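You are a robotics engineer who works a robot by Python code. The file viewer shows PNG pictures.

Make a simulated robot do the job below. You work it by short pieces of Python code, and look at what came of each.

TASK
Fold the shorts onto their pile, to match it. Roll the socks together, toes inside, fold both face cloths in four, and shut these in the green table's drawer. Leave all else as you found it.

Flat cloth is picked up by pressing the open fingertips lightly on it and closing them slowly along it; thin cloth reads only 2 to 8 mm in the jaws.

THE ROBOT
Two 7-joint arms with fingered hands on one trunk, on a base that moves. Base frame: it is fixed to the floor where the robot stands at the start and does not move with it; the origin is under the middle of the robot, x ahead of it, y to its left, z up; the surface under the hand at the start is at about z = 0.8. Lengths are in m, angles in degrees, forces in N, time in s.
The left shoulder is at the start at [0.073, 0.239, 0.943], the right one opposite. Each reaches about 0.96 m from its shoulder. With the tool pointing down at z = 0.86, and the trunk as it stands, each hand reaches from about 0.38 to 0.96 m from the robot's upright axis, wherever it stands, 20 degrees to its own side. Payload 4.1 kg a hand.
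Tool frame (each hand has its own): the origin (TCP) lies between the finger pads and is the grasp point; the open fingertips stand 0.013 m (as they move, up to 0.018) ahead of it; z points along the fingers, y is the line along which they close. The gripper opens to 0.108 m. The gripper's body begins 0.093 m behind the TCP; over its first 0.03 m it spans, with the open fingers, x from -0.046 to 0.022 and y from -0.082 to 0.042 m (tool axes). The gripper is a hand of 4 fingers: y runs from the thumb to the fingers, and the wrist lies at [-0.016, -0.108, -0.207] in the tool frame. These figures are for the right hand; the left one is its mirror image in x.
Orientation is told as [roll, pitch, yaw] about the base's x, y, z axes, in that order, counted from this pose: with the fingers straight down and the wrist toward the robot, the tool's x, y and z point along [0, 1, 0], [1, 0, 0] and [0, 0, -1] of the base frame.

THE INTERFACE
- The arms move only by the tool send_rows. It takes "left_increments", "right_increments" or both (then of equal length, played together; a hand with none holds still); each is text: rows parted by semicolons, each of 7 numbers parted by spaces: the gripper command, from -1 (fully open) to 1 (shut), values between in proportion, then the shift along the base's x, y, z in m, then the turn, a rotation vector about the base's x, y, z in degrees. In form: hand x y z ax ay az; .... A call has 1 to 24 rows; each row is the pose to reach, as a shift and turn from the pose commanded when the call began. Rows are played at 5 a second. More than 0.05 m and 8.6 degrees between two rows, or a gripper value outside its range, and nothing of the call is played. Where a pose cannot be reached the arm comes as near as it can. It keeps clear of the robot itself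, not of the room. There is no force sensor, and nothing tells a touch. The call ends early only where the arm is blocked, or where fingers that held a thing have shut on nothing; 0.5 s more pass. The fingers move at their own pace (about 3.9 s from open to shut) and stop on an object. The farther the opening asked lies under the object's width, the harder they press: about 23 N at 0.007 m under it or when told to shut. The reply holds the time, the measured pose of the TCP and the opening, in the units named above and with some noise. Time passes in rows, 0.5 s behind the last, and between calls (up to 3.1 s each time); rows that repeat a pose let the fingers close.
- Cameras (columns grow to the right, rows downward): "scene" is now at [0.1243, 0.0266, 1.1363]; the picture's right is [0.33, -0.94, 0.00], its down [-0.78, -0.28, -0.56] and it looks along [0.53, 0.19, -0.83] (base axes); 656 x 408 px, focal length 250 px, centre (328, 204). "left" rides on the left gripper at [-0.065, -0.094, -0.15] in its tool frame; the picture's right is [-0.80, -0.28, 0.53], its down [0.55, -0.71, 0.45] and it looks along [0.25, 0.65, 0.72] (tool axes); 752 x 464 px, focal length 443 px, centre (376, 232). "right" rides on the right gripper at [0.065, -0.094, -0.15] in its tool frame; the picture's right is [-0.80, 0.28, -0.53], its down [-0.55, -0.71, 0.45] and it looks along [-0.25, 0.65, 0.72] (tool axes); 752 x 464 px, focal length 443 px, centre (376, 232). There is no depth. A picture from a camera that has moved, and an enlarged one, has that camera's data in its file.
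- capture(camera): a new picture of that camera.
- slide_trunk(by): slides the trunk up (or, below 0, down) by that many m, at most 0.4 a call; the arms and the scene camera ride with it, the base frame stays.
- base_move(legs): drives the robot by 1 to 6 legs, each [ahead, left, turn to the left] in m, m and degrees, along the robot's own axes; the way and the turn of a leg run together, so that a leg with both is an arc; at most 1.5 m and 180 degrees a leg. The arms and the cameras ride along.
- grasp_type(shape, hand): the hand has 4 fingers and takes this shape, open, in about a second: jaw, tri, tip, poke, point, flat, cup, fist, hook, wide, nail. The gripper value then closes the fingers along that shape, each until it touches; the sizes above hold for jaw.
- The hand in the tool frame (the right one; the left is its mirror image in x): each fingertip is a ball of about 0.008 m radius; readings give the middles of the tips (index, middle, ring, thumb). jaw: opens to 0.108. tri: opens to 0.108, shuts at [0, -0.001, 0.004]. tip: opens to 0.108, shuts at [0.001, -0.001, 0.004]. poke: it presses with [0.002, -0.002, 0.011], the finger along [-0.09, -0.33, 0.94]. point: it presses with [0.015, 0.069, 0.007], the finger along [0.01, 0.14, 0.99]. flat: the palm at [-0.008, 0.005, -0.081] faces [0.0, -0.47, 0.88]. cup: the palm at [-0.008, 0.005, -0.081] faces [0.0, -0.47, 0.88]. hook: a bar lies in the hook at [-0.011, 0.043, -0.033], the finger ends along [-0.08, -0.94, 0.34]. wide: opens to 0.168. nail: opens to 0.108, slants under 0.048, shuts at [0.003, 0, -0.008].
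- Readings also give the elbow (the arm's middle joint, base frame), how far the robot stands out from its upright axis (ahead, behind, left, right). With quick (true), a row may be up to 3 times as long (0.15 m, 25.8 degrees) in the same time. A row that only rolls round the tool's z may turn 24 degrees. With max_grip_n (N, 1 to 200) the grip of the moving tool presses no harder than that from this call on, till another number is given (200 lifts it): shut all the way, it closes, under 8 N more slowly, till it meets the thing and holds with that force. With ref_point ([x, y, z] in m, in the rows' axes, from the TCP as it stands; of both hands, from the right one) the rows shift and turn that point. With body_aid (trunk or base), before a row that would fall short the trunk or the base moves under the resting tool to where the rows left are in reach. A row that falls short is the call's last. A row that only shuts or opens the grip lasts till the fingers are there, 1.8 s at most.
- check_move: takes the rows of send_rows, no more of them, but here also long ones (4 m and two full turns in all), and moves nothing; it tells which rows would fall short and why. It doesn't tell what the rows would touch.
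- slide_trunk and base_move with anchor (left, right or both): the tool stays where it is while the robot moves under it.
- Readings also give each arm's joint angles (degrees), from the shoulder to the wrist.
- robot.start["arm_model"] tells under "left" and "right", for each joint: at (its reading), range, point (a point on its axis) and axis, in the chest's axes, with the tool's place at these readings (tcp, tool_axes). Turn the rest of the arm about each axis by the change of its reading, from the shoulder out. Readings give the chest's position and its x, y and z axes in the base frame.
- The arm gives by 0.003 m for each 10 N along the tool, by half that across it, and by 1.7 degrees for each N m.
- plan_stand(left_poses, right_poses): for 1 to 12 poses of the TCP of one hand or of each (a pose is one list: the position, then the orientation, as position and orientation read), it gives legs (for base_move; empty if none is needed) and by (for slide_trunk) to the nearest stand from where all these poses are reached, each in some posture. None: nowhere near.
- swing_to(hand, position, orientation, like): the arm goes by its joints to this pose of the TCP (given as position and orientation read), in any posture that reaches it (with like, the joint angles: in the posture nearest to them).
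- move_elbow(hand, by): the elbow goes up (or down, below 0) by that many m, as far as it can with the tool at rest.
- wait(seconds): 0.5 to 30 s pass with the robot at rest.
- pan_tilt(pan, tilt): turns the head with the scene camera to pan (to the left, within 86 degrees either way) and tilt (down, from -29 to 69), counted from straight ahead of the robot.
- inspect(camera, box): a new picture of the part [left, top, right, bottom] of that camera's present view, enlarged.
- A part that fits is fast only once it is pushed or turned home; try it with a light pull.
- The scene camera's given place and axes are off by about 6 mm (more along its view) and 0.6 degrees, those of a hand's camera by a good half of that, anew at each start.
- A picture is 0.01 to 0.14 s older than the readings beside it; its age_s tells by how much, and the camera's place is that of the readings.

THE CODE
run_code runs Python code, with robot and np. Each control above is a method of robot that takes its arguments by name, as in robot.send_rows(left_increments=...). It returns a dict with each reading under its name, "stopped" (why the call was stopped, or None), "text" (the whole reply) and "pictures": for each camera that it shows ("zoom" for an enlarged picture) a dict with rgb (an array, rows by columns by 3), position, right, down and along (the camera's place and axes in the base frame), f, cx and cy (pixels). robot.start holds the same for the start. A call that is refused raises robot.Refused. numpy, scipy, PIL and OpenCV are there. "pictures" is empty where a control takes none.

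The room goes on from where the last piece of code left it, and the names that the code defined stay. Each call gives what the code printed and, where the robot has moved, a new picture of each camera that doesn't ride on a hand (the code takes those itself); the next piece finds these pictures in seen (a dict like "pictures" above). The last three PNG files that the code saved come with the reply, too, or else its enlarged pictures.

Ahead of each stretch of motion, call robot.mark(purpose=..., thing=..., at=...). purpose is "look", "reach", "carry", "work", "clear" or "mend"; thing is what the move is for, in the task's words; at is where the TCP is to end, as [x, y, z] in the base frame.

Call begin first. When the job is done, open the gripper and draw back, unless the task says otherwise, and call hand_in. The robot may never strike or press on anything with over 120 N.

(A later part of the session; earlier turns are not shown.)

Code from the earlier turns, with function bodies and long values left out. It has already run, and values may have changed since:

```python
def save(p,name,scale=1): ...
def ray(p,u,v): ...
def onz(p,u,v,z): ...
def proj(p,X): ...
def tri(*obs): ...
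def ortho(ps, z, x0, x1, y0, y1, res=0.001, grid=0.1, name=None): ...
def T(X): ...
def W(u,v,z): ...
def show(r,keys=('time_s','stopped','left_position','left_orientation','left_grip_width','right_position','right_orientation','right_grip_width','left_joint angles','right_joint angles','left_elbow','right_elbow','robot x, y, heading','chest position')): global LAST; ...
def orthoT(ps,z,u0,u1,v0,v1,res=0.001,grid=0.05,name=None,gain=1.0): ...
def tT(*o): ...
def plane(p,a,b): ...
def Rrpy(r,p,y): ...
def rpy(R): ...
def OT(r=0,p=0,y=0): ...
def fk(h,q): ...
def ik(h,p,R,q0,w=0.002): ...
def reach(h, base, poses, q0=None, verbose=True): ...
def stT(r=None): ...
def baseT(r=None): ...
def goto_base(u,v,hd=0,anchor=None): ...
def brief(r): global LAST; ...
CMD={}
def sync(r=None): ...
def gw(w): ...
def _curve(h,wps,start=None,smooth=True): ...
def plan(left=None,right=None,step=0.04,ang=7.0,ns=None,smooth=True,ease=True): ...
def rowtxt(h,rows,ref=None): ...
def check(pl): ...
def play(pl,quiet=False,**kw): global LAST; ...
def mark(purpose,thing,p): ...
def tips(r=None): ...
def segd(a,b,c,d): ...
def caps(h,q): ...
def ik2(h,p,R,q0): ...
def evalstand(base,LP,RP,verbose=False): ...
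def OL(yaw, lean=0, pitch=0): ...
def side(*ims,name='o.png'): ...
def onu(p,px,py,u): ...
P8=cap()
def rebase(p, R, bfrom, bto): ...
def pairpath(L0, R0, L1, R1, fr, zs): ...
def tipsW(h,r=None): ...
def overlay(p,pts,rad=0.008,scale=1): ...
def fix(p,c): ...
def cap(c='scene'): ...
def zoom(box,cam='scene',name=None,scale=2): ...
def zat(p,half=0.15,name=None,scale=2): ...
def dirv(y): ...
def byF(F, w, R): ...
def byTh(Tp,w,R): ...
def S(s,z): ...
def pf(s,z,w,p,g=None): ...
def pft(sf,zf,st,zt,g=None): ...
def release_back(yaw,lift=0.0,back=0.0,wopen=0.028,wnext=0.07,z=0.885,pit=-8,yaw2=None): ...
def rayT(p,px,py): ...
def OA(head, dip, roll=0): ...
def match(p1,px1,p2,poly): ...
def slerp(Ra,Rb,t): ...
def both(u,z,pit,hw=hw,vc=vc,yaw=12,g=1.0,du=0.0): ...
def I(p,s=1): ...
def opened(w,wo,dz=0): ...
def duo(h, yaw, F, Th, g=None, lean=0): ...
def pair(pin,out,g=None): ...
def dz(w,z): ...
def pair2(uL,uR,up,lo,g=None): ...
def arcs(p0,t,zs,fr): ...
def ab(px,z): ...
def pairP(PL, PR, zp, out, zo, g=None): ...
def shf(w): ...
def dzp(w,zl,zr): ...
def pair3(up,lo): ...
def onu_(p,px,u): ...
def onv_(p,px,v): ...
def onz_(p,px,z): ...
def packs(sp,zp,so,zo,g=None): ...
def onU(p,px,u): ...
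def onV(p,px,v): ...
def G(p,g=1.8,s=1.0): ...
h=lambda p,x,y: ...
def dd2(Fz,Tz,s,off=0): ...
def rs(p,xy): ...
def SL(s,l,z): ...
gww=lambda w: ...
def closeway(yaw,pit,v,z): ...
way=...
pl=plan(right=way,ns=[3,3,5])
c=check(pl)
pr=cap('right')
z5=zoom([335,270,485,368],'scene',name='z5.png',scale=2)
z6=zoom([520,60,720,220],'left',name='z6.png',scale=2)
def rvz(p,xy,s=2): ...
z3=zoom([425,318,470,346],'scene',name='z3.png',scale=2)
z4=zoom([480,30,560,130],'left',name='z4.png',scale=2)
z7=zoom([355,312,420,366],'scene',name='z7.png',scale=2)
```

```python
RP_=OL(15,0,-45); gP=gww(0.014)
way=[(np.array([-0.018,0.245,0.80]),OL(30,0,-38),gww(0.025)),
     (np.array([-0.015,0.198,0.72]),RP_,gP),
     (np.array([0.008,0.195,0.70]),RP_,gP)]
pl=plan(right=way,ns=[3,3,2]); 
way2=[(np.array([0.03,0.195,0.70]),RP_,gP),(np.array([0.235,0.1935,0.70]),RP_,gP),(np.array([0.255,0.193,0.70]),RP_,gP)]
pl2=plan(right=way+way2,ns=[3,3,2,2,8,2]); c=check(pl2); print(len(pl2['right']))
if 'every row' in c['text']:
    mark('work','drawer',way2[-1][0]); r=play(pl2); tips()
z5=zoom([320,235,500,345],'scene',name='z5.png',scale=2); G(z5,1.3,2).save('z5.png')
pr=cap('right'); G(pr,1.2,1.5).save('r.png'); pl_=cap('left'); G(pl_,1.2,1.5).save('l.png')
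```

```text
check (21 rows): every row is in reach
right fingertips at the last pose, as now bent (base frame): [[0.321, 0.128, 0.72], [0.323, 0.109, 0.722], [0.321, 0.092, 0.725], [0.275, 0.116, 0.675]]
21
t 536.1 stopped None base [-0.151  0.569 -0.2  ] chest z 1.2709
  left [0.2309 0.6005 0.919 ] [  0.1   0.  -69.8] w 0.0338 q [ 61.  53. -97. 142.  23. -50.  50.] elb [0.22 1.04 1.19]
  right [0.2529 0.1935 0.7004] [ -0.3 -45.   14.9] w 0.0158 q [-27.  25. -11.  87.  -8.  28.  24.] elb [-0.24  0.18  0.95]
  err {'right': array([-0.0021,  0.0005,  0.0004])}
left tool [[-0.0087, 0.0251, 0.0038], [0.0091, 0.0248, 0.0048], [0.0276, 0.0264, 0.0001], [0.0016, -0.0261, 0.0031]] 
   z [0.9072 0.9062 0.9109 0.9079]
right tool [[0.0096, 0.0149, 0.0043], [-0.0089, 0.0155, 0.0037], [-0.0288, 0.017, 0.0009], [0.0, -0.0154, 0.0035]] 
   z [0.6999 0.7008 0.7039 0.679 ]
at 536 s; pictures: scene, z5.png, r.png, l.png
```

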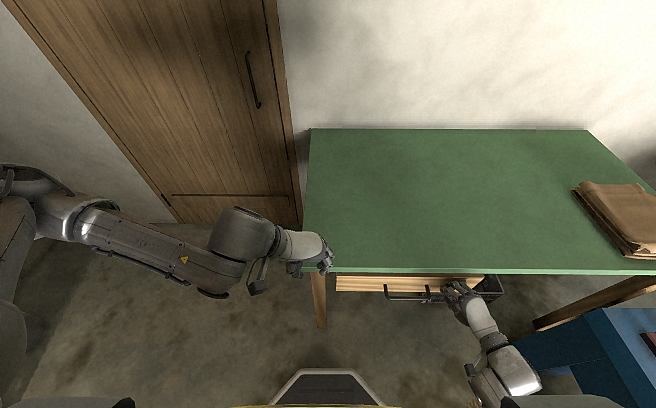

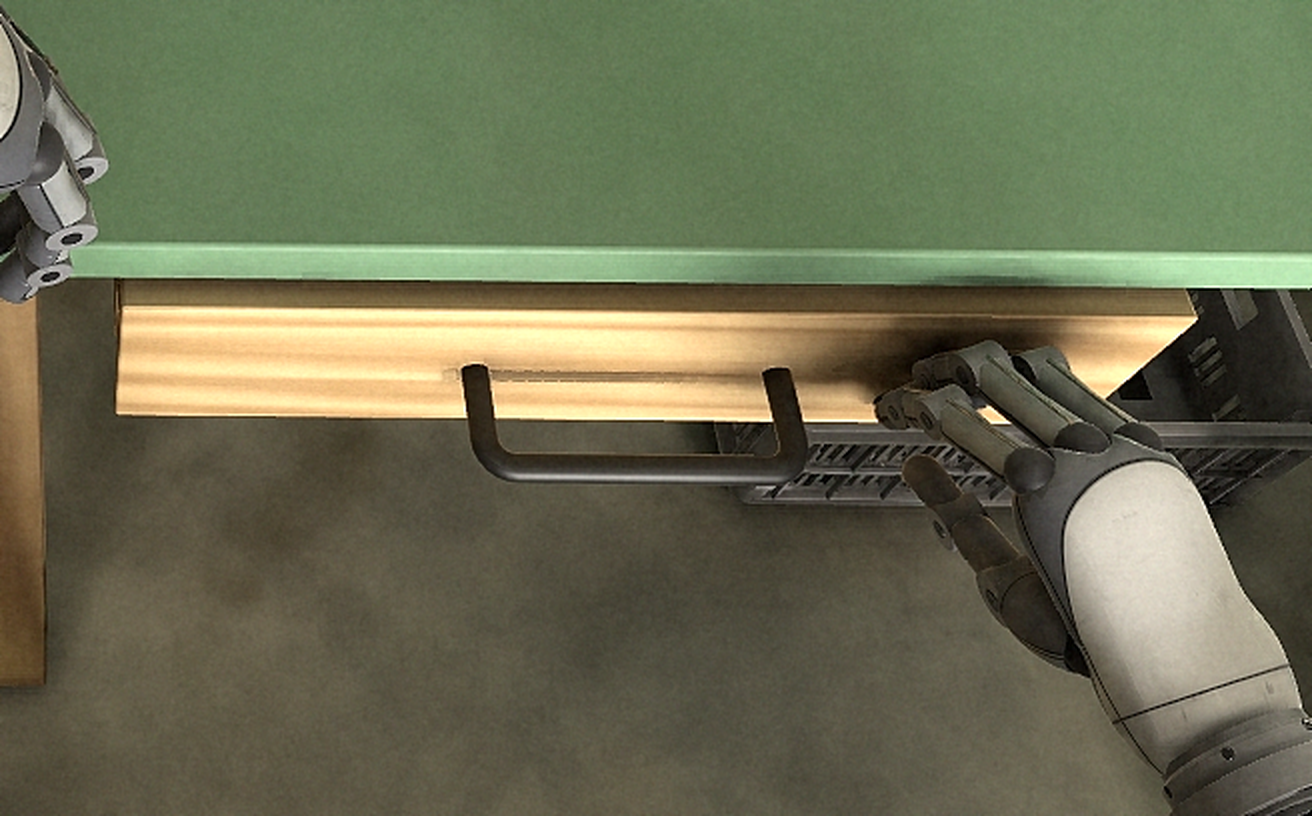

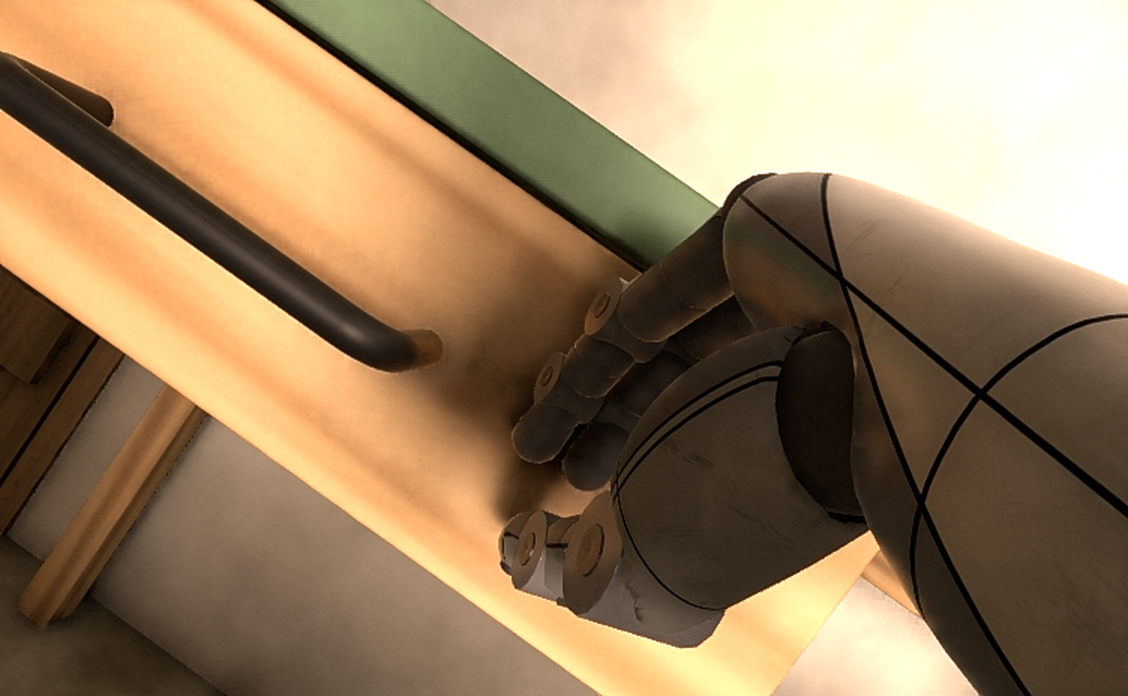

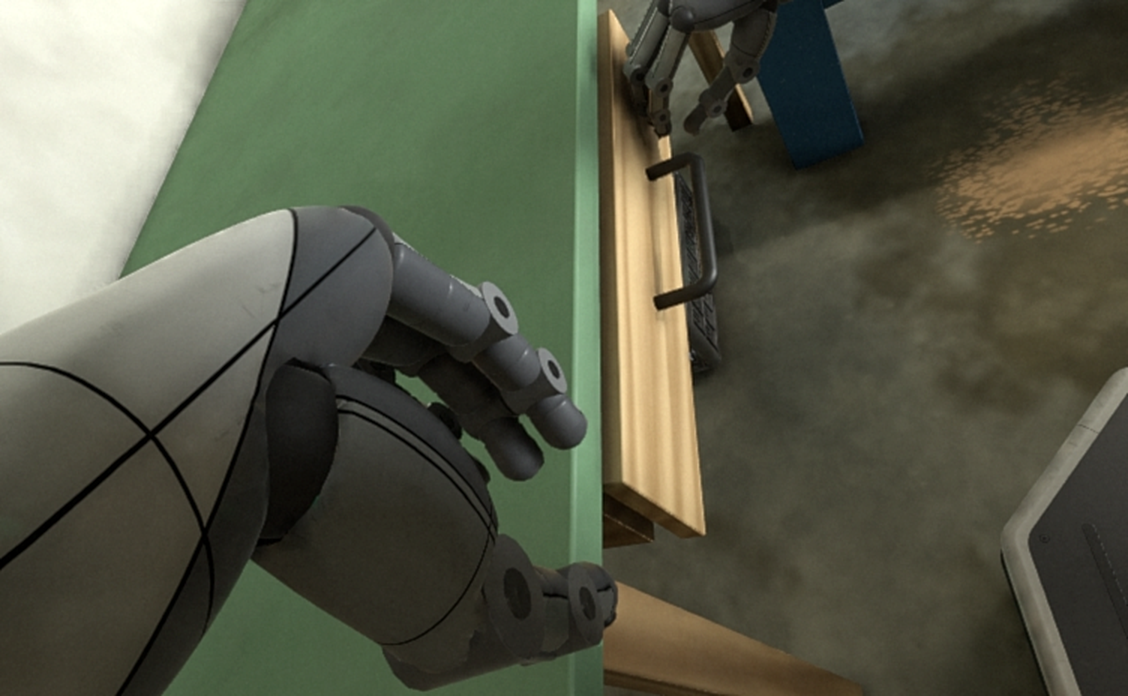

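```python
print('face top',onz_(z5,(400,309),0.77),onz_(z5,(900,313),0.77),'face bottom',onz_(z5,(400,417),0.659))
print('table edge top',onz_(z5,(400,246),0.80),'bottom',onz_(z5,(400,280),0.775))
print('bar',onz_(z5,(630,467),0.70))
print('left cam: face top',onz_(pl_,(622*2/1.5,480*2/1.5),0.77),'table bottom',onz_(pl_,(603*2/1.5,480*2/1.5),0.775))
# the shut drawer as first seen
for k in ('P5','P7','P8','Zq0','zs'):
    p=globals()[k]; print(k,np.round(T(p['position']),3))
a=orthoT(P8,0.70,0.18,0.40,0.05,0.60,0.0005,0.02,'o.png'); b=orthoT(cap('scene'),0.70,0.18,0.40,0.05,0.60,0.0005,0.02,'o2.png')
```

```text
face top [0.2879 0.4252 0.77  ] [0.286  0.2237 0.77  ] face bottom [0.2856 0.4092 0.659 ]
table edge top [0.3009 0.428  0.8   ] bottom [0.298  0.4247 0.775 ]
bar [0.249  0.3232 0.7   ]
left cam: face top [0.285 0.534 0.77 ] table bottom [0.2937 0.534  0.775 ]
P5 [-0.059  0.327  1.356]
P7 [-0.028  0.603  1.476]
P8 [-0.026  0.606  1.476]
Zq0 [-0.026  0.606  1.476]
zs [-0.089  0.569  1.471]
at 536 s; pictures: o.png, o2.png
```

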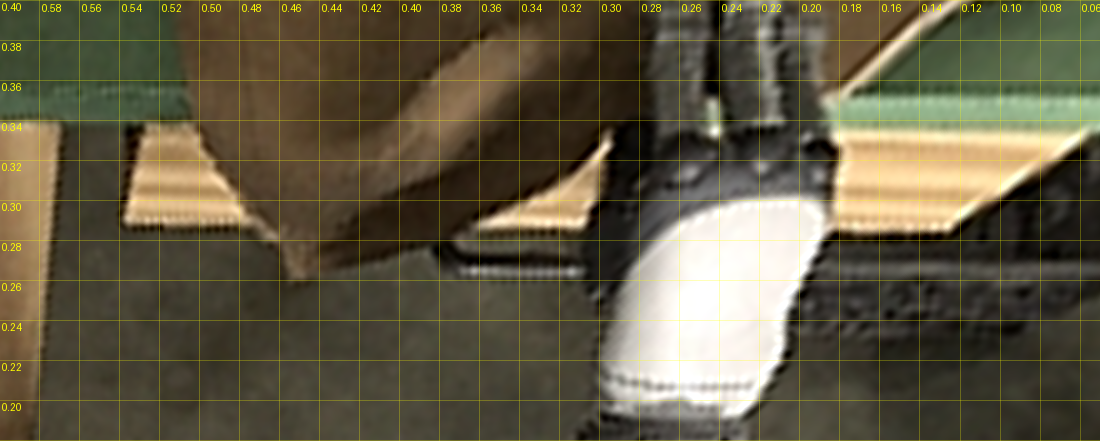

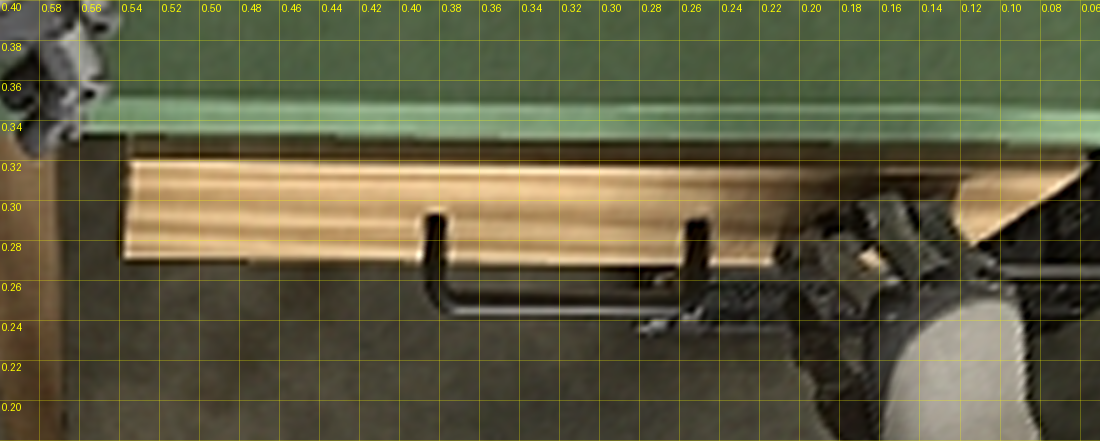

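```python
way=[(np.array([0.266,0.193,0.70]),RP_,gP),(np.array([0.2715,0.193,0.70]),RP_,gP)]
pl=plan(right=way,ns=[2,2],smooth=False); mark('work','drawer',way[-1][0]); r=play(pl); tips()
z5=zoom([320,235,500,345],'scene',name='z5.png',scale=2); G(z5,1.3,2).save('z5.png')
b=orthoT(cap('scene'),0.70,0.18,0.40,0.05,0.60,0.0005,0.02,'o2.png')
pl_=cap('left'); G(pl_,1.2,1.5).save('l.png')
```

```text
t 537.4 stopped None base [-0.151  0.569 -0.2  ] chest z 1.2709
  left [0.2307 0.6008 0.9192] [  0.1  -0.1 -69.8] w 0.0338 q [ 61.  53. -97. 142.  23. -50.  50.] elb [0.22 1.04 1.19]
  right [0.2688 0.1934 0.7013] [ -0.4 -45.   15.1] w 0.0152 q [-25.  25. -11.  86.  -7.  27.  25.] elb [-0.23  0.18  0.94]
  err {'right': array([-0.0027,  0.0004,  0.0013])}
left tool [[-0.0087, 0.0251, 0.0038], [0.0091, 0.0248, 0.0048], [0.0276, 0.0264, 0.0001], [0.0016, -0.0261, 0.0031]] 
   z [0.9074 0.9065 0.9112 0.9081]
right tool [[0.0096, 0.0149, 0.0043], [-0.0102, 0.0139, 0.0042], [-0.0271, 0.0141, 0.0001], [0.0, -0.0154, 0.0035]] 
   z [0.7007 0.7002 0.7033 0.6799]
at 537 s; pictures: scene, z5.png, o2.png, l.png
```

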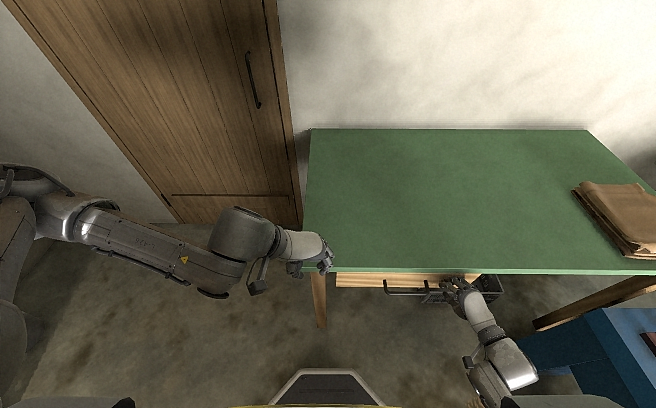

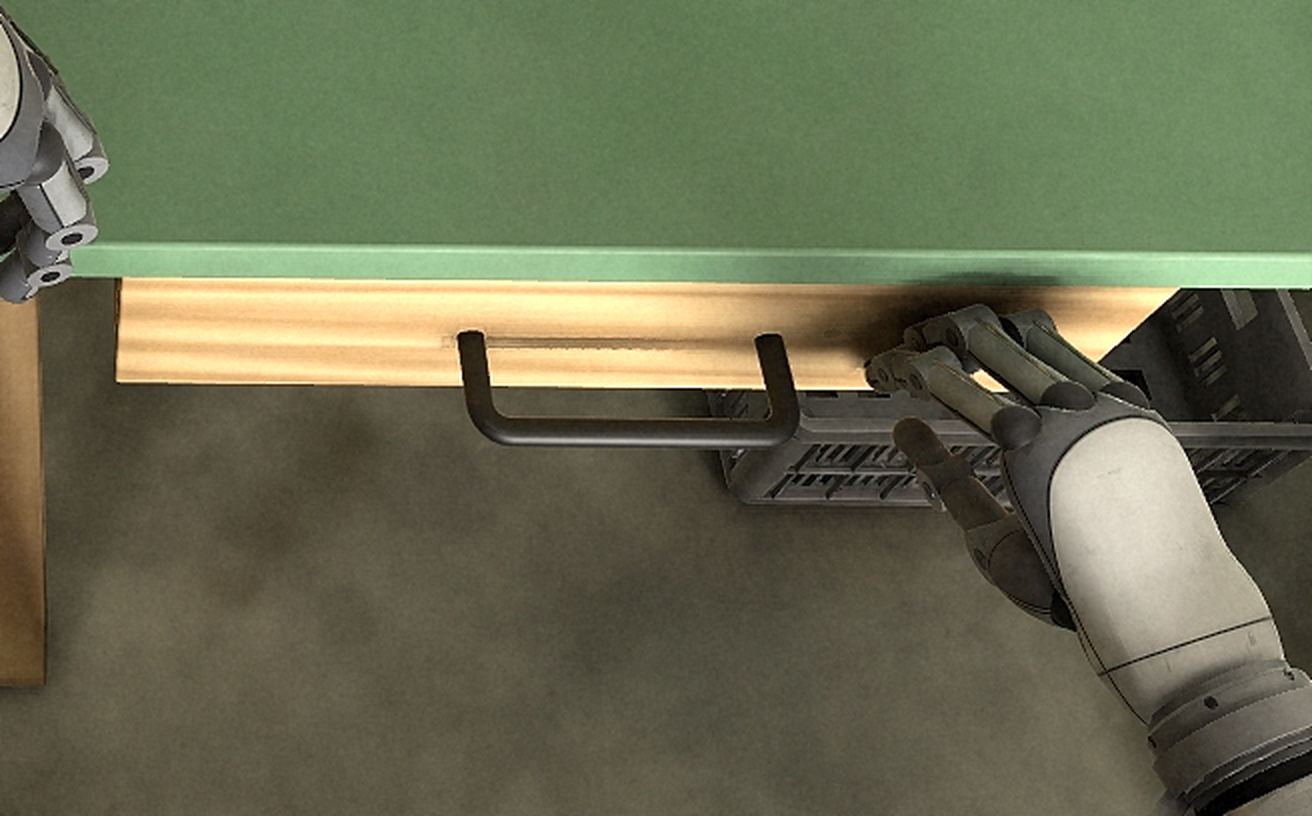

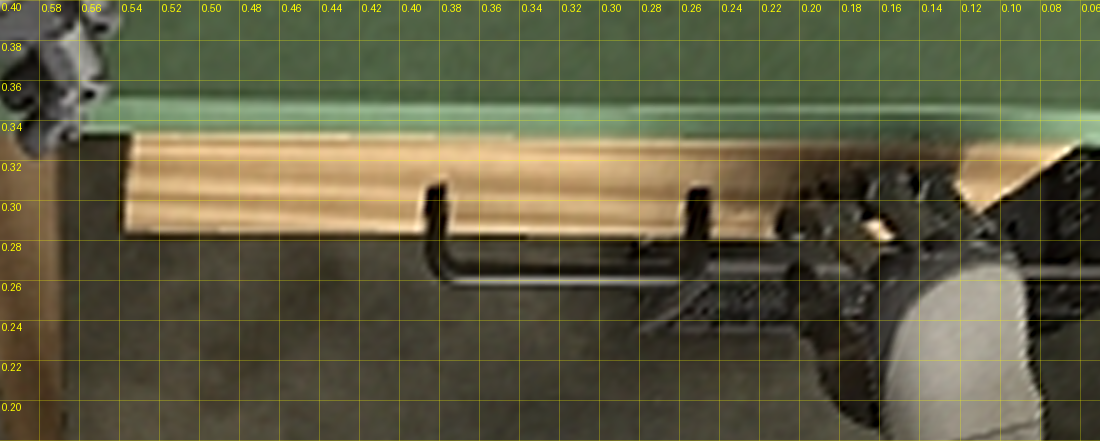

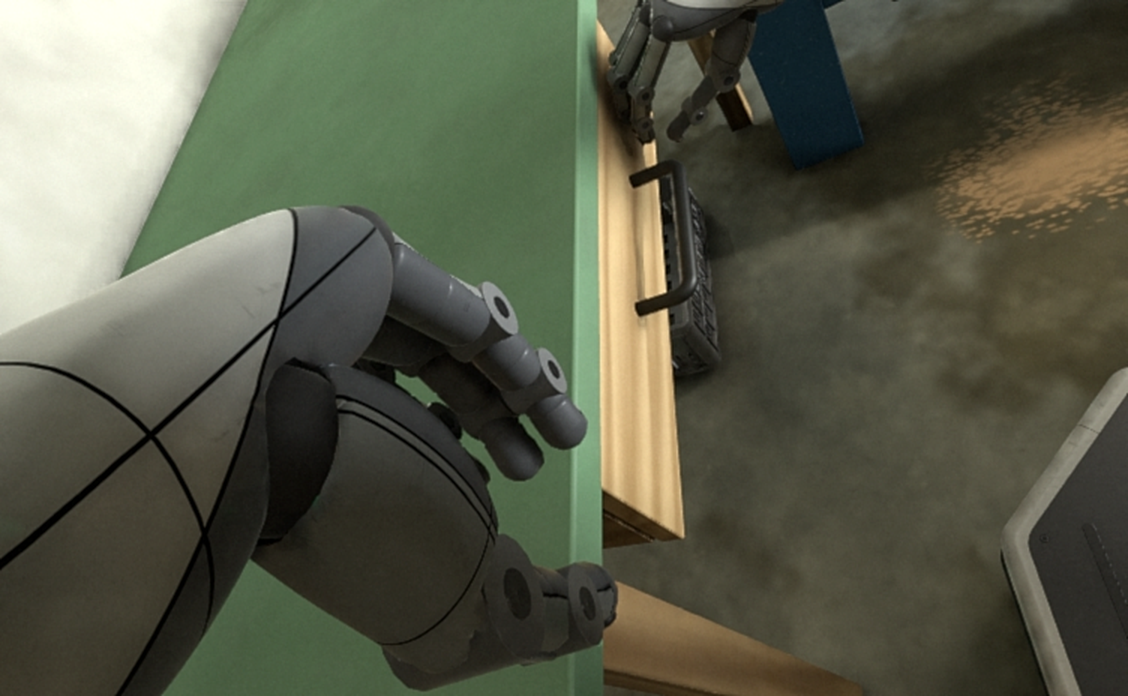

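```python
wr=[(np.array([0.225,0.193,0.705]),RP_,gww(0.025)),(np.array([0.12,0.19,0.78]),OL(15,0,-35),gww(0.10))]
pL=CMD['left'][0]; RL=CMD['left'][1]
wl=[(pL+[-0.012,0.004,0.004],RL,gw(0.05)),(pL+[-0.06,0.02,0.02],RL,gw(0.095))]
pl=plan(left=wl,right=wr,ns=[3,8]); c=check(pl)
if 'every row' in c['text']:
    mark('clear','drawer',wr[-1][0]); r=play(pl)
z5=zoom([320,235,500,345],'scene',name='z5.png',scale=2); G(z5,1.3,2).save('z5.png')
z8=zoom([540,170,656,275],'scene',name='z8.png',scale=2); G(z8,1.2,2).save('z8.png')
I(cap('scene'),2).save('s.png')
```

```text
check (11 rows): every row is in reach
left fingertips at the last pose, as now bent (base frame): [[0.322, 0.527, 0.935], [0.34, 0.528, 0.934], [0.359, 0.529, 0.939], [0.329, 0.578, 0.936]]
right fingertips at the last pose, as now bent (base frame): [[0.179, 0.161, 0.785], [0.179, 0.142, 0.785], [0.177, 0.125, 0.789], [0.154, 0.152, 0.769]]
t 540.7 stopped None base [-0.151  0.569 -0.2  ] chest z 1.2697
  left [0.1715 0.6197 0.9394] [  0.1   0.  -69.8] w 0.0989 q [ 101.   42. -146.  144.  -23.  -42.  113.] elb [0.29 0.92 1.38]
  right [0.1193 0.1902 0.7802] [ -0.1 -34.9  15. ] w 0.0995 q [-50.  32.  -8. 113. -12.  17.  30.] elb [-0.37  0.16  1.06]
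  err {'left': array([ 0.0015, -0.0003, -0.0006]), 'right': array([-0.0007,  0.0002,  0.0002])}
at 541 s; pictures: scene, z5.png, z8.png, s.png
```

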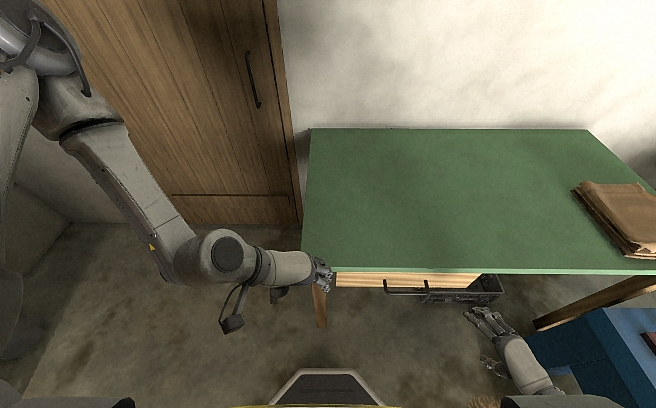

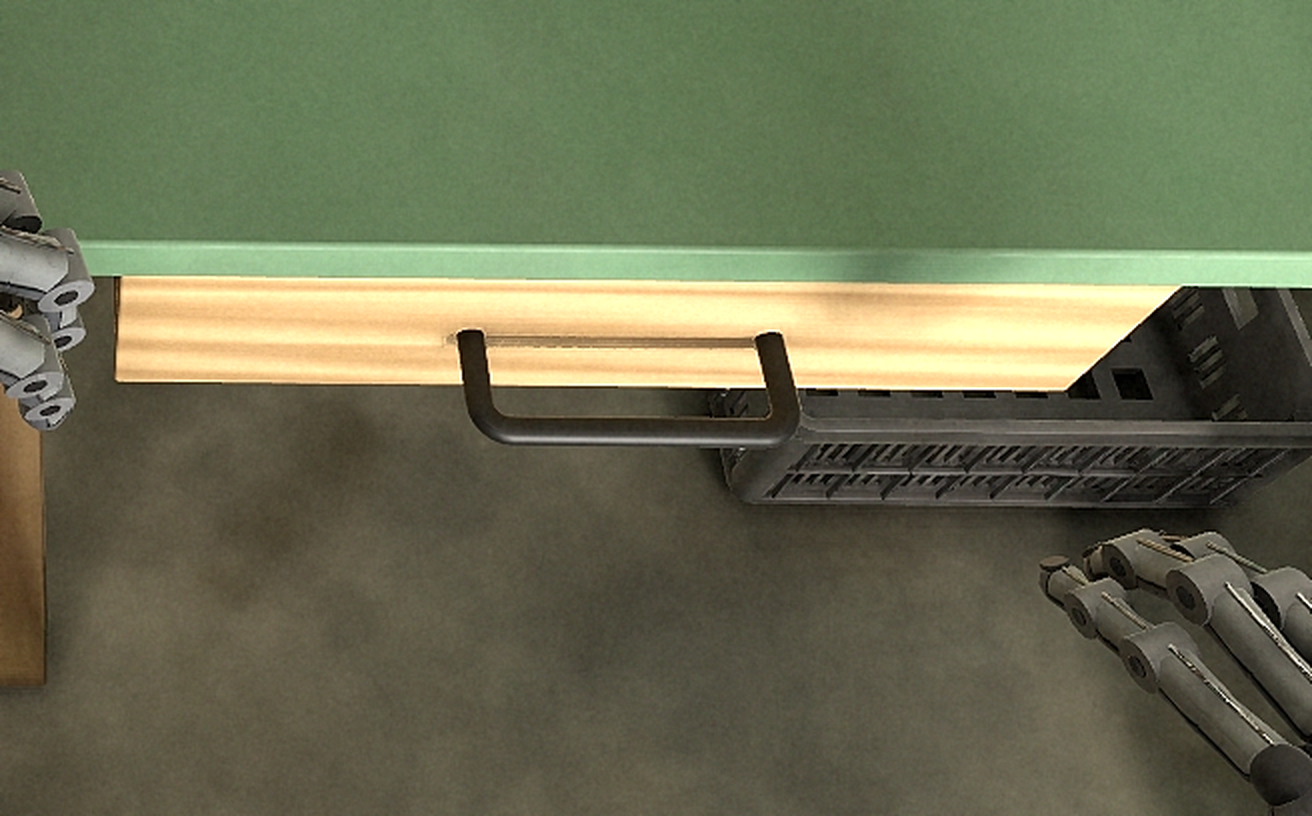

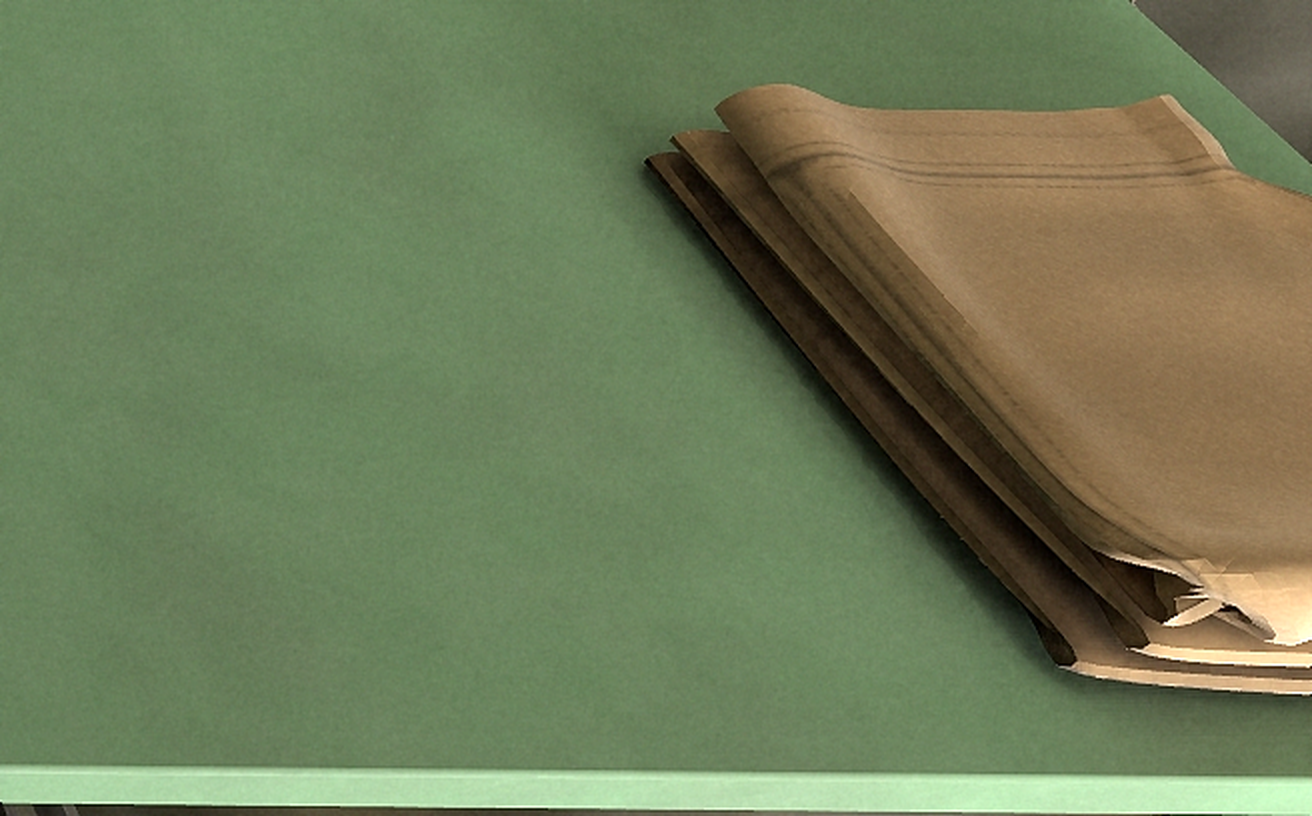

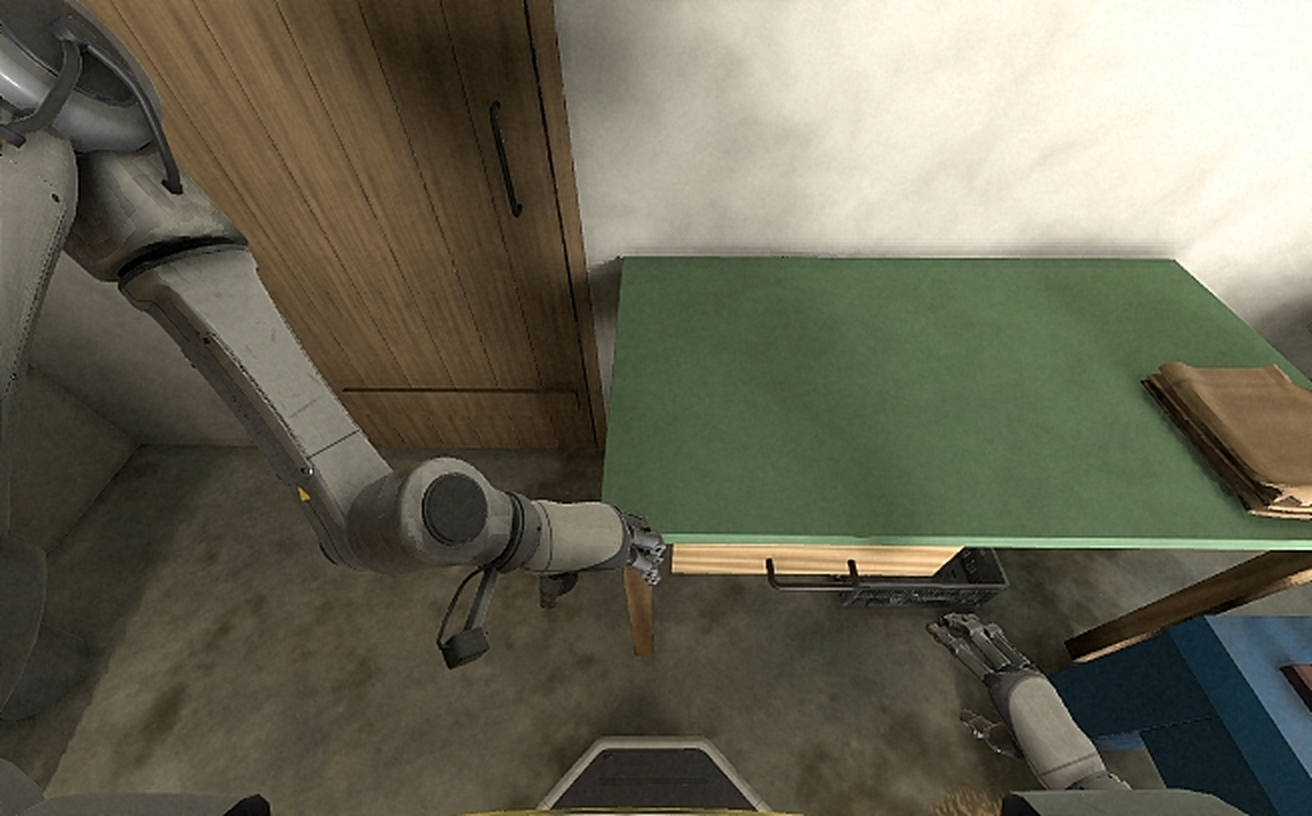

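Request:
hand_in()

```text
Handed in.
```

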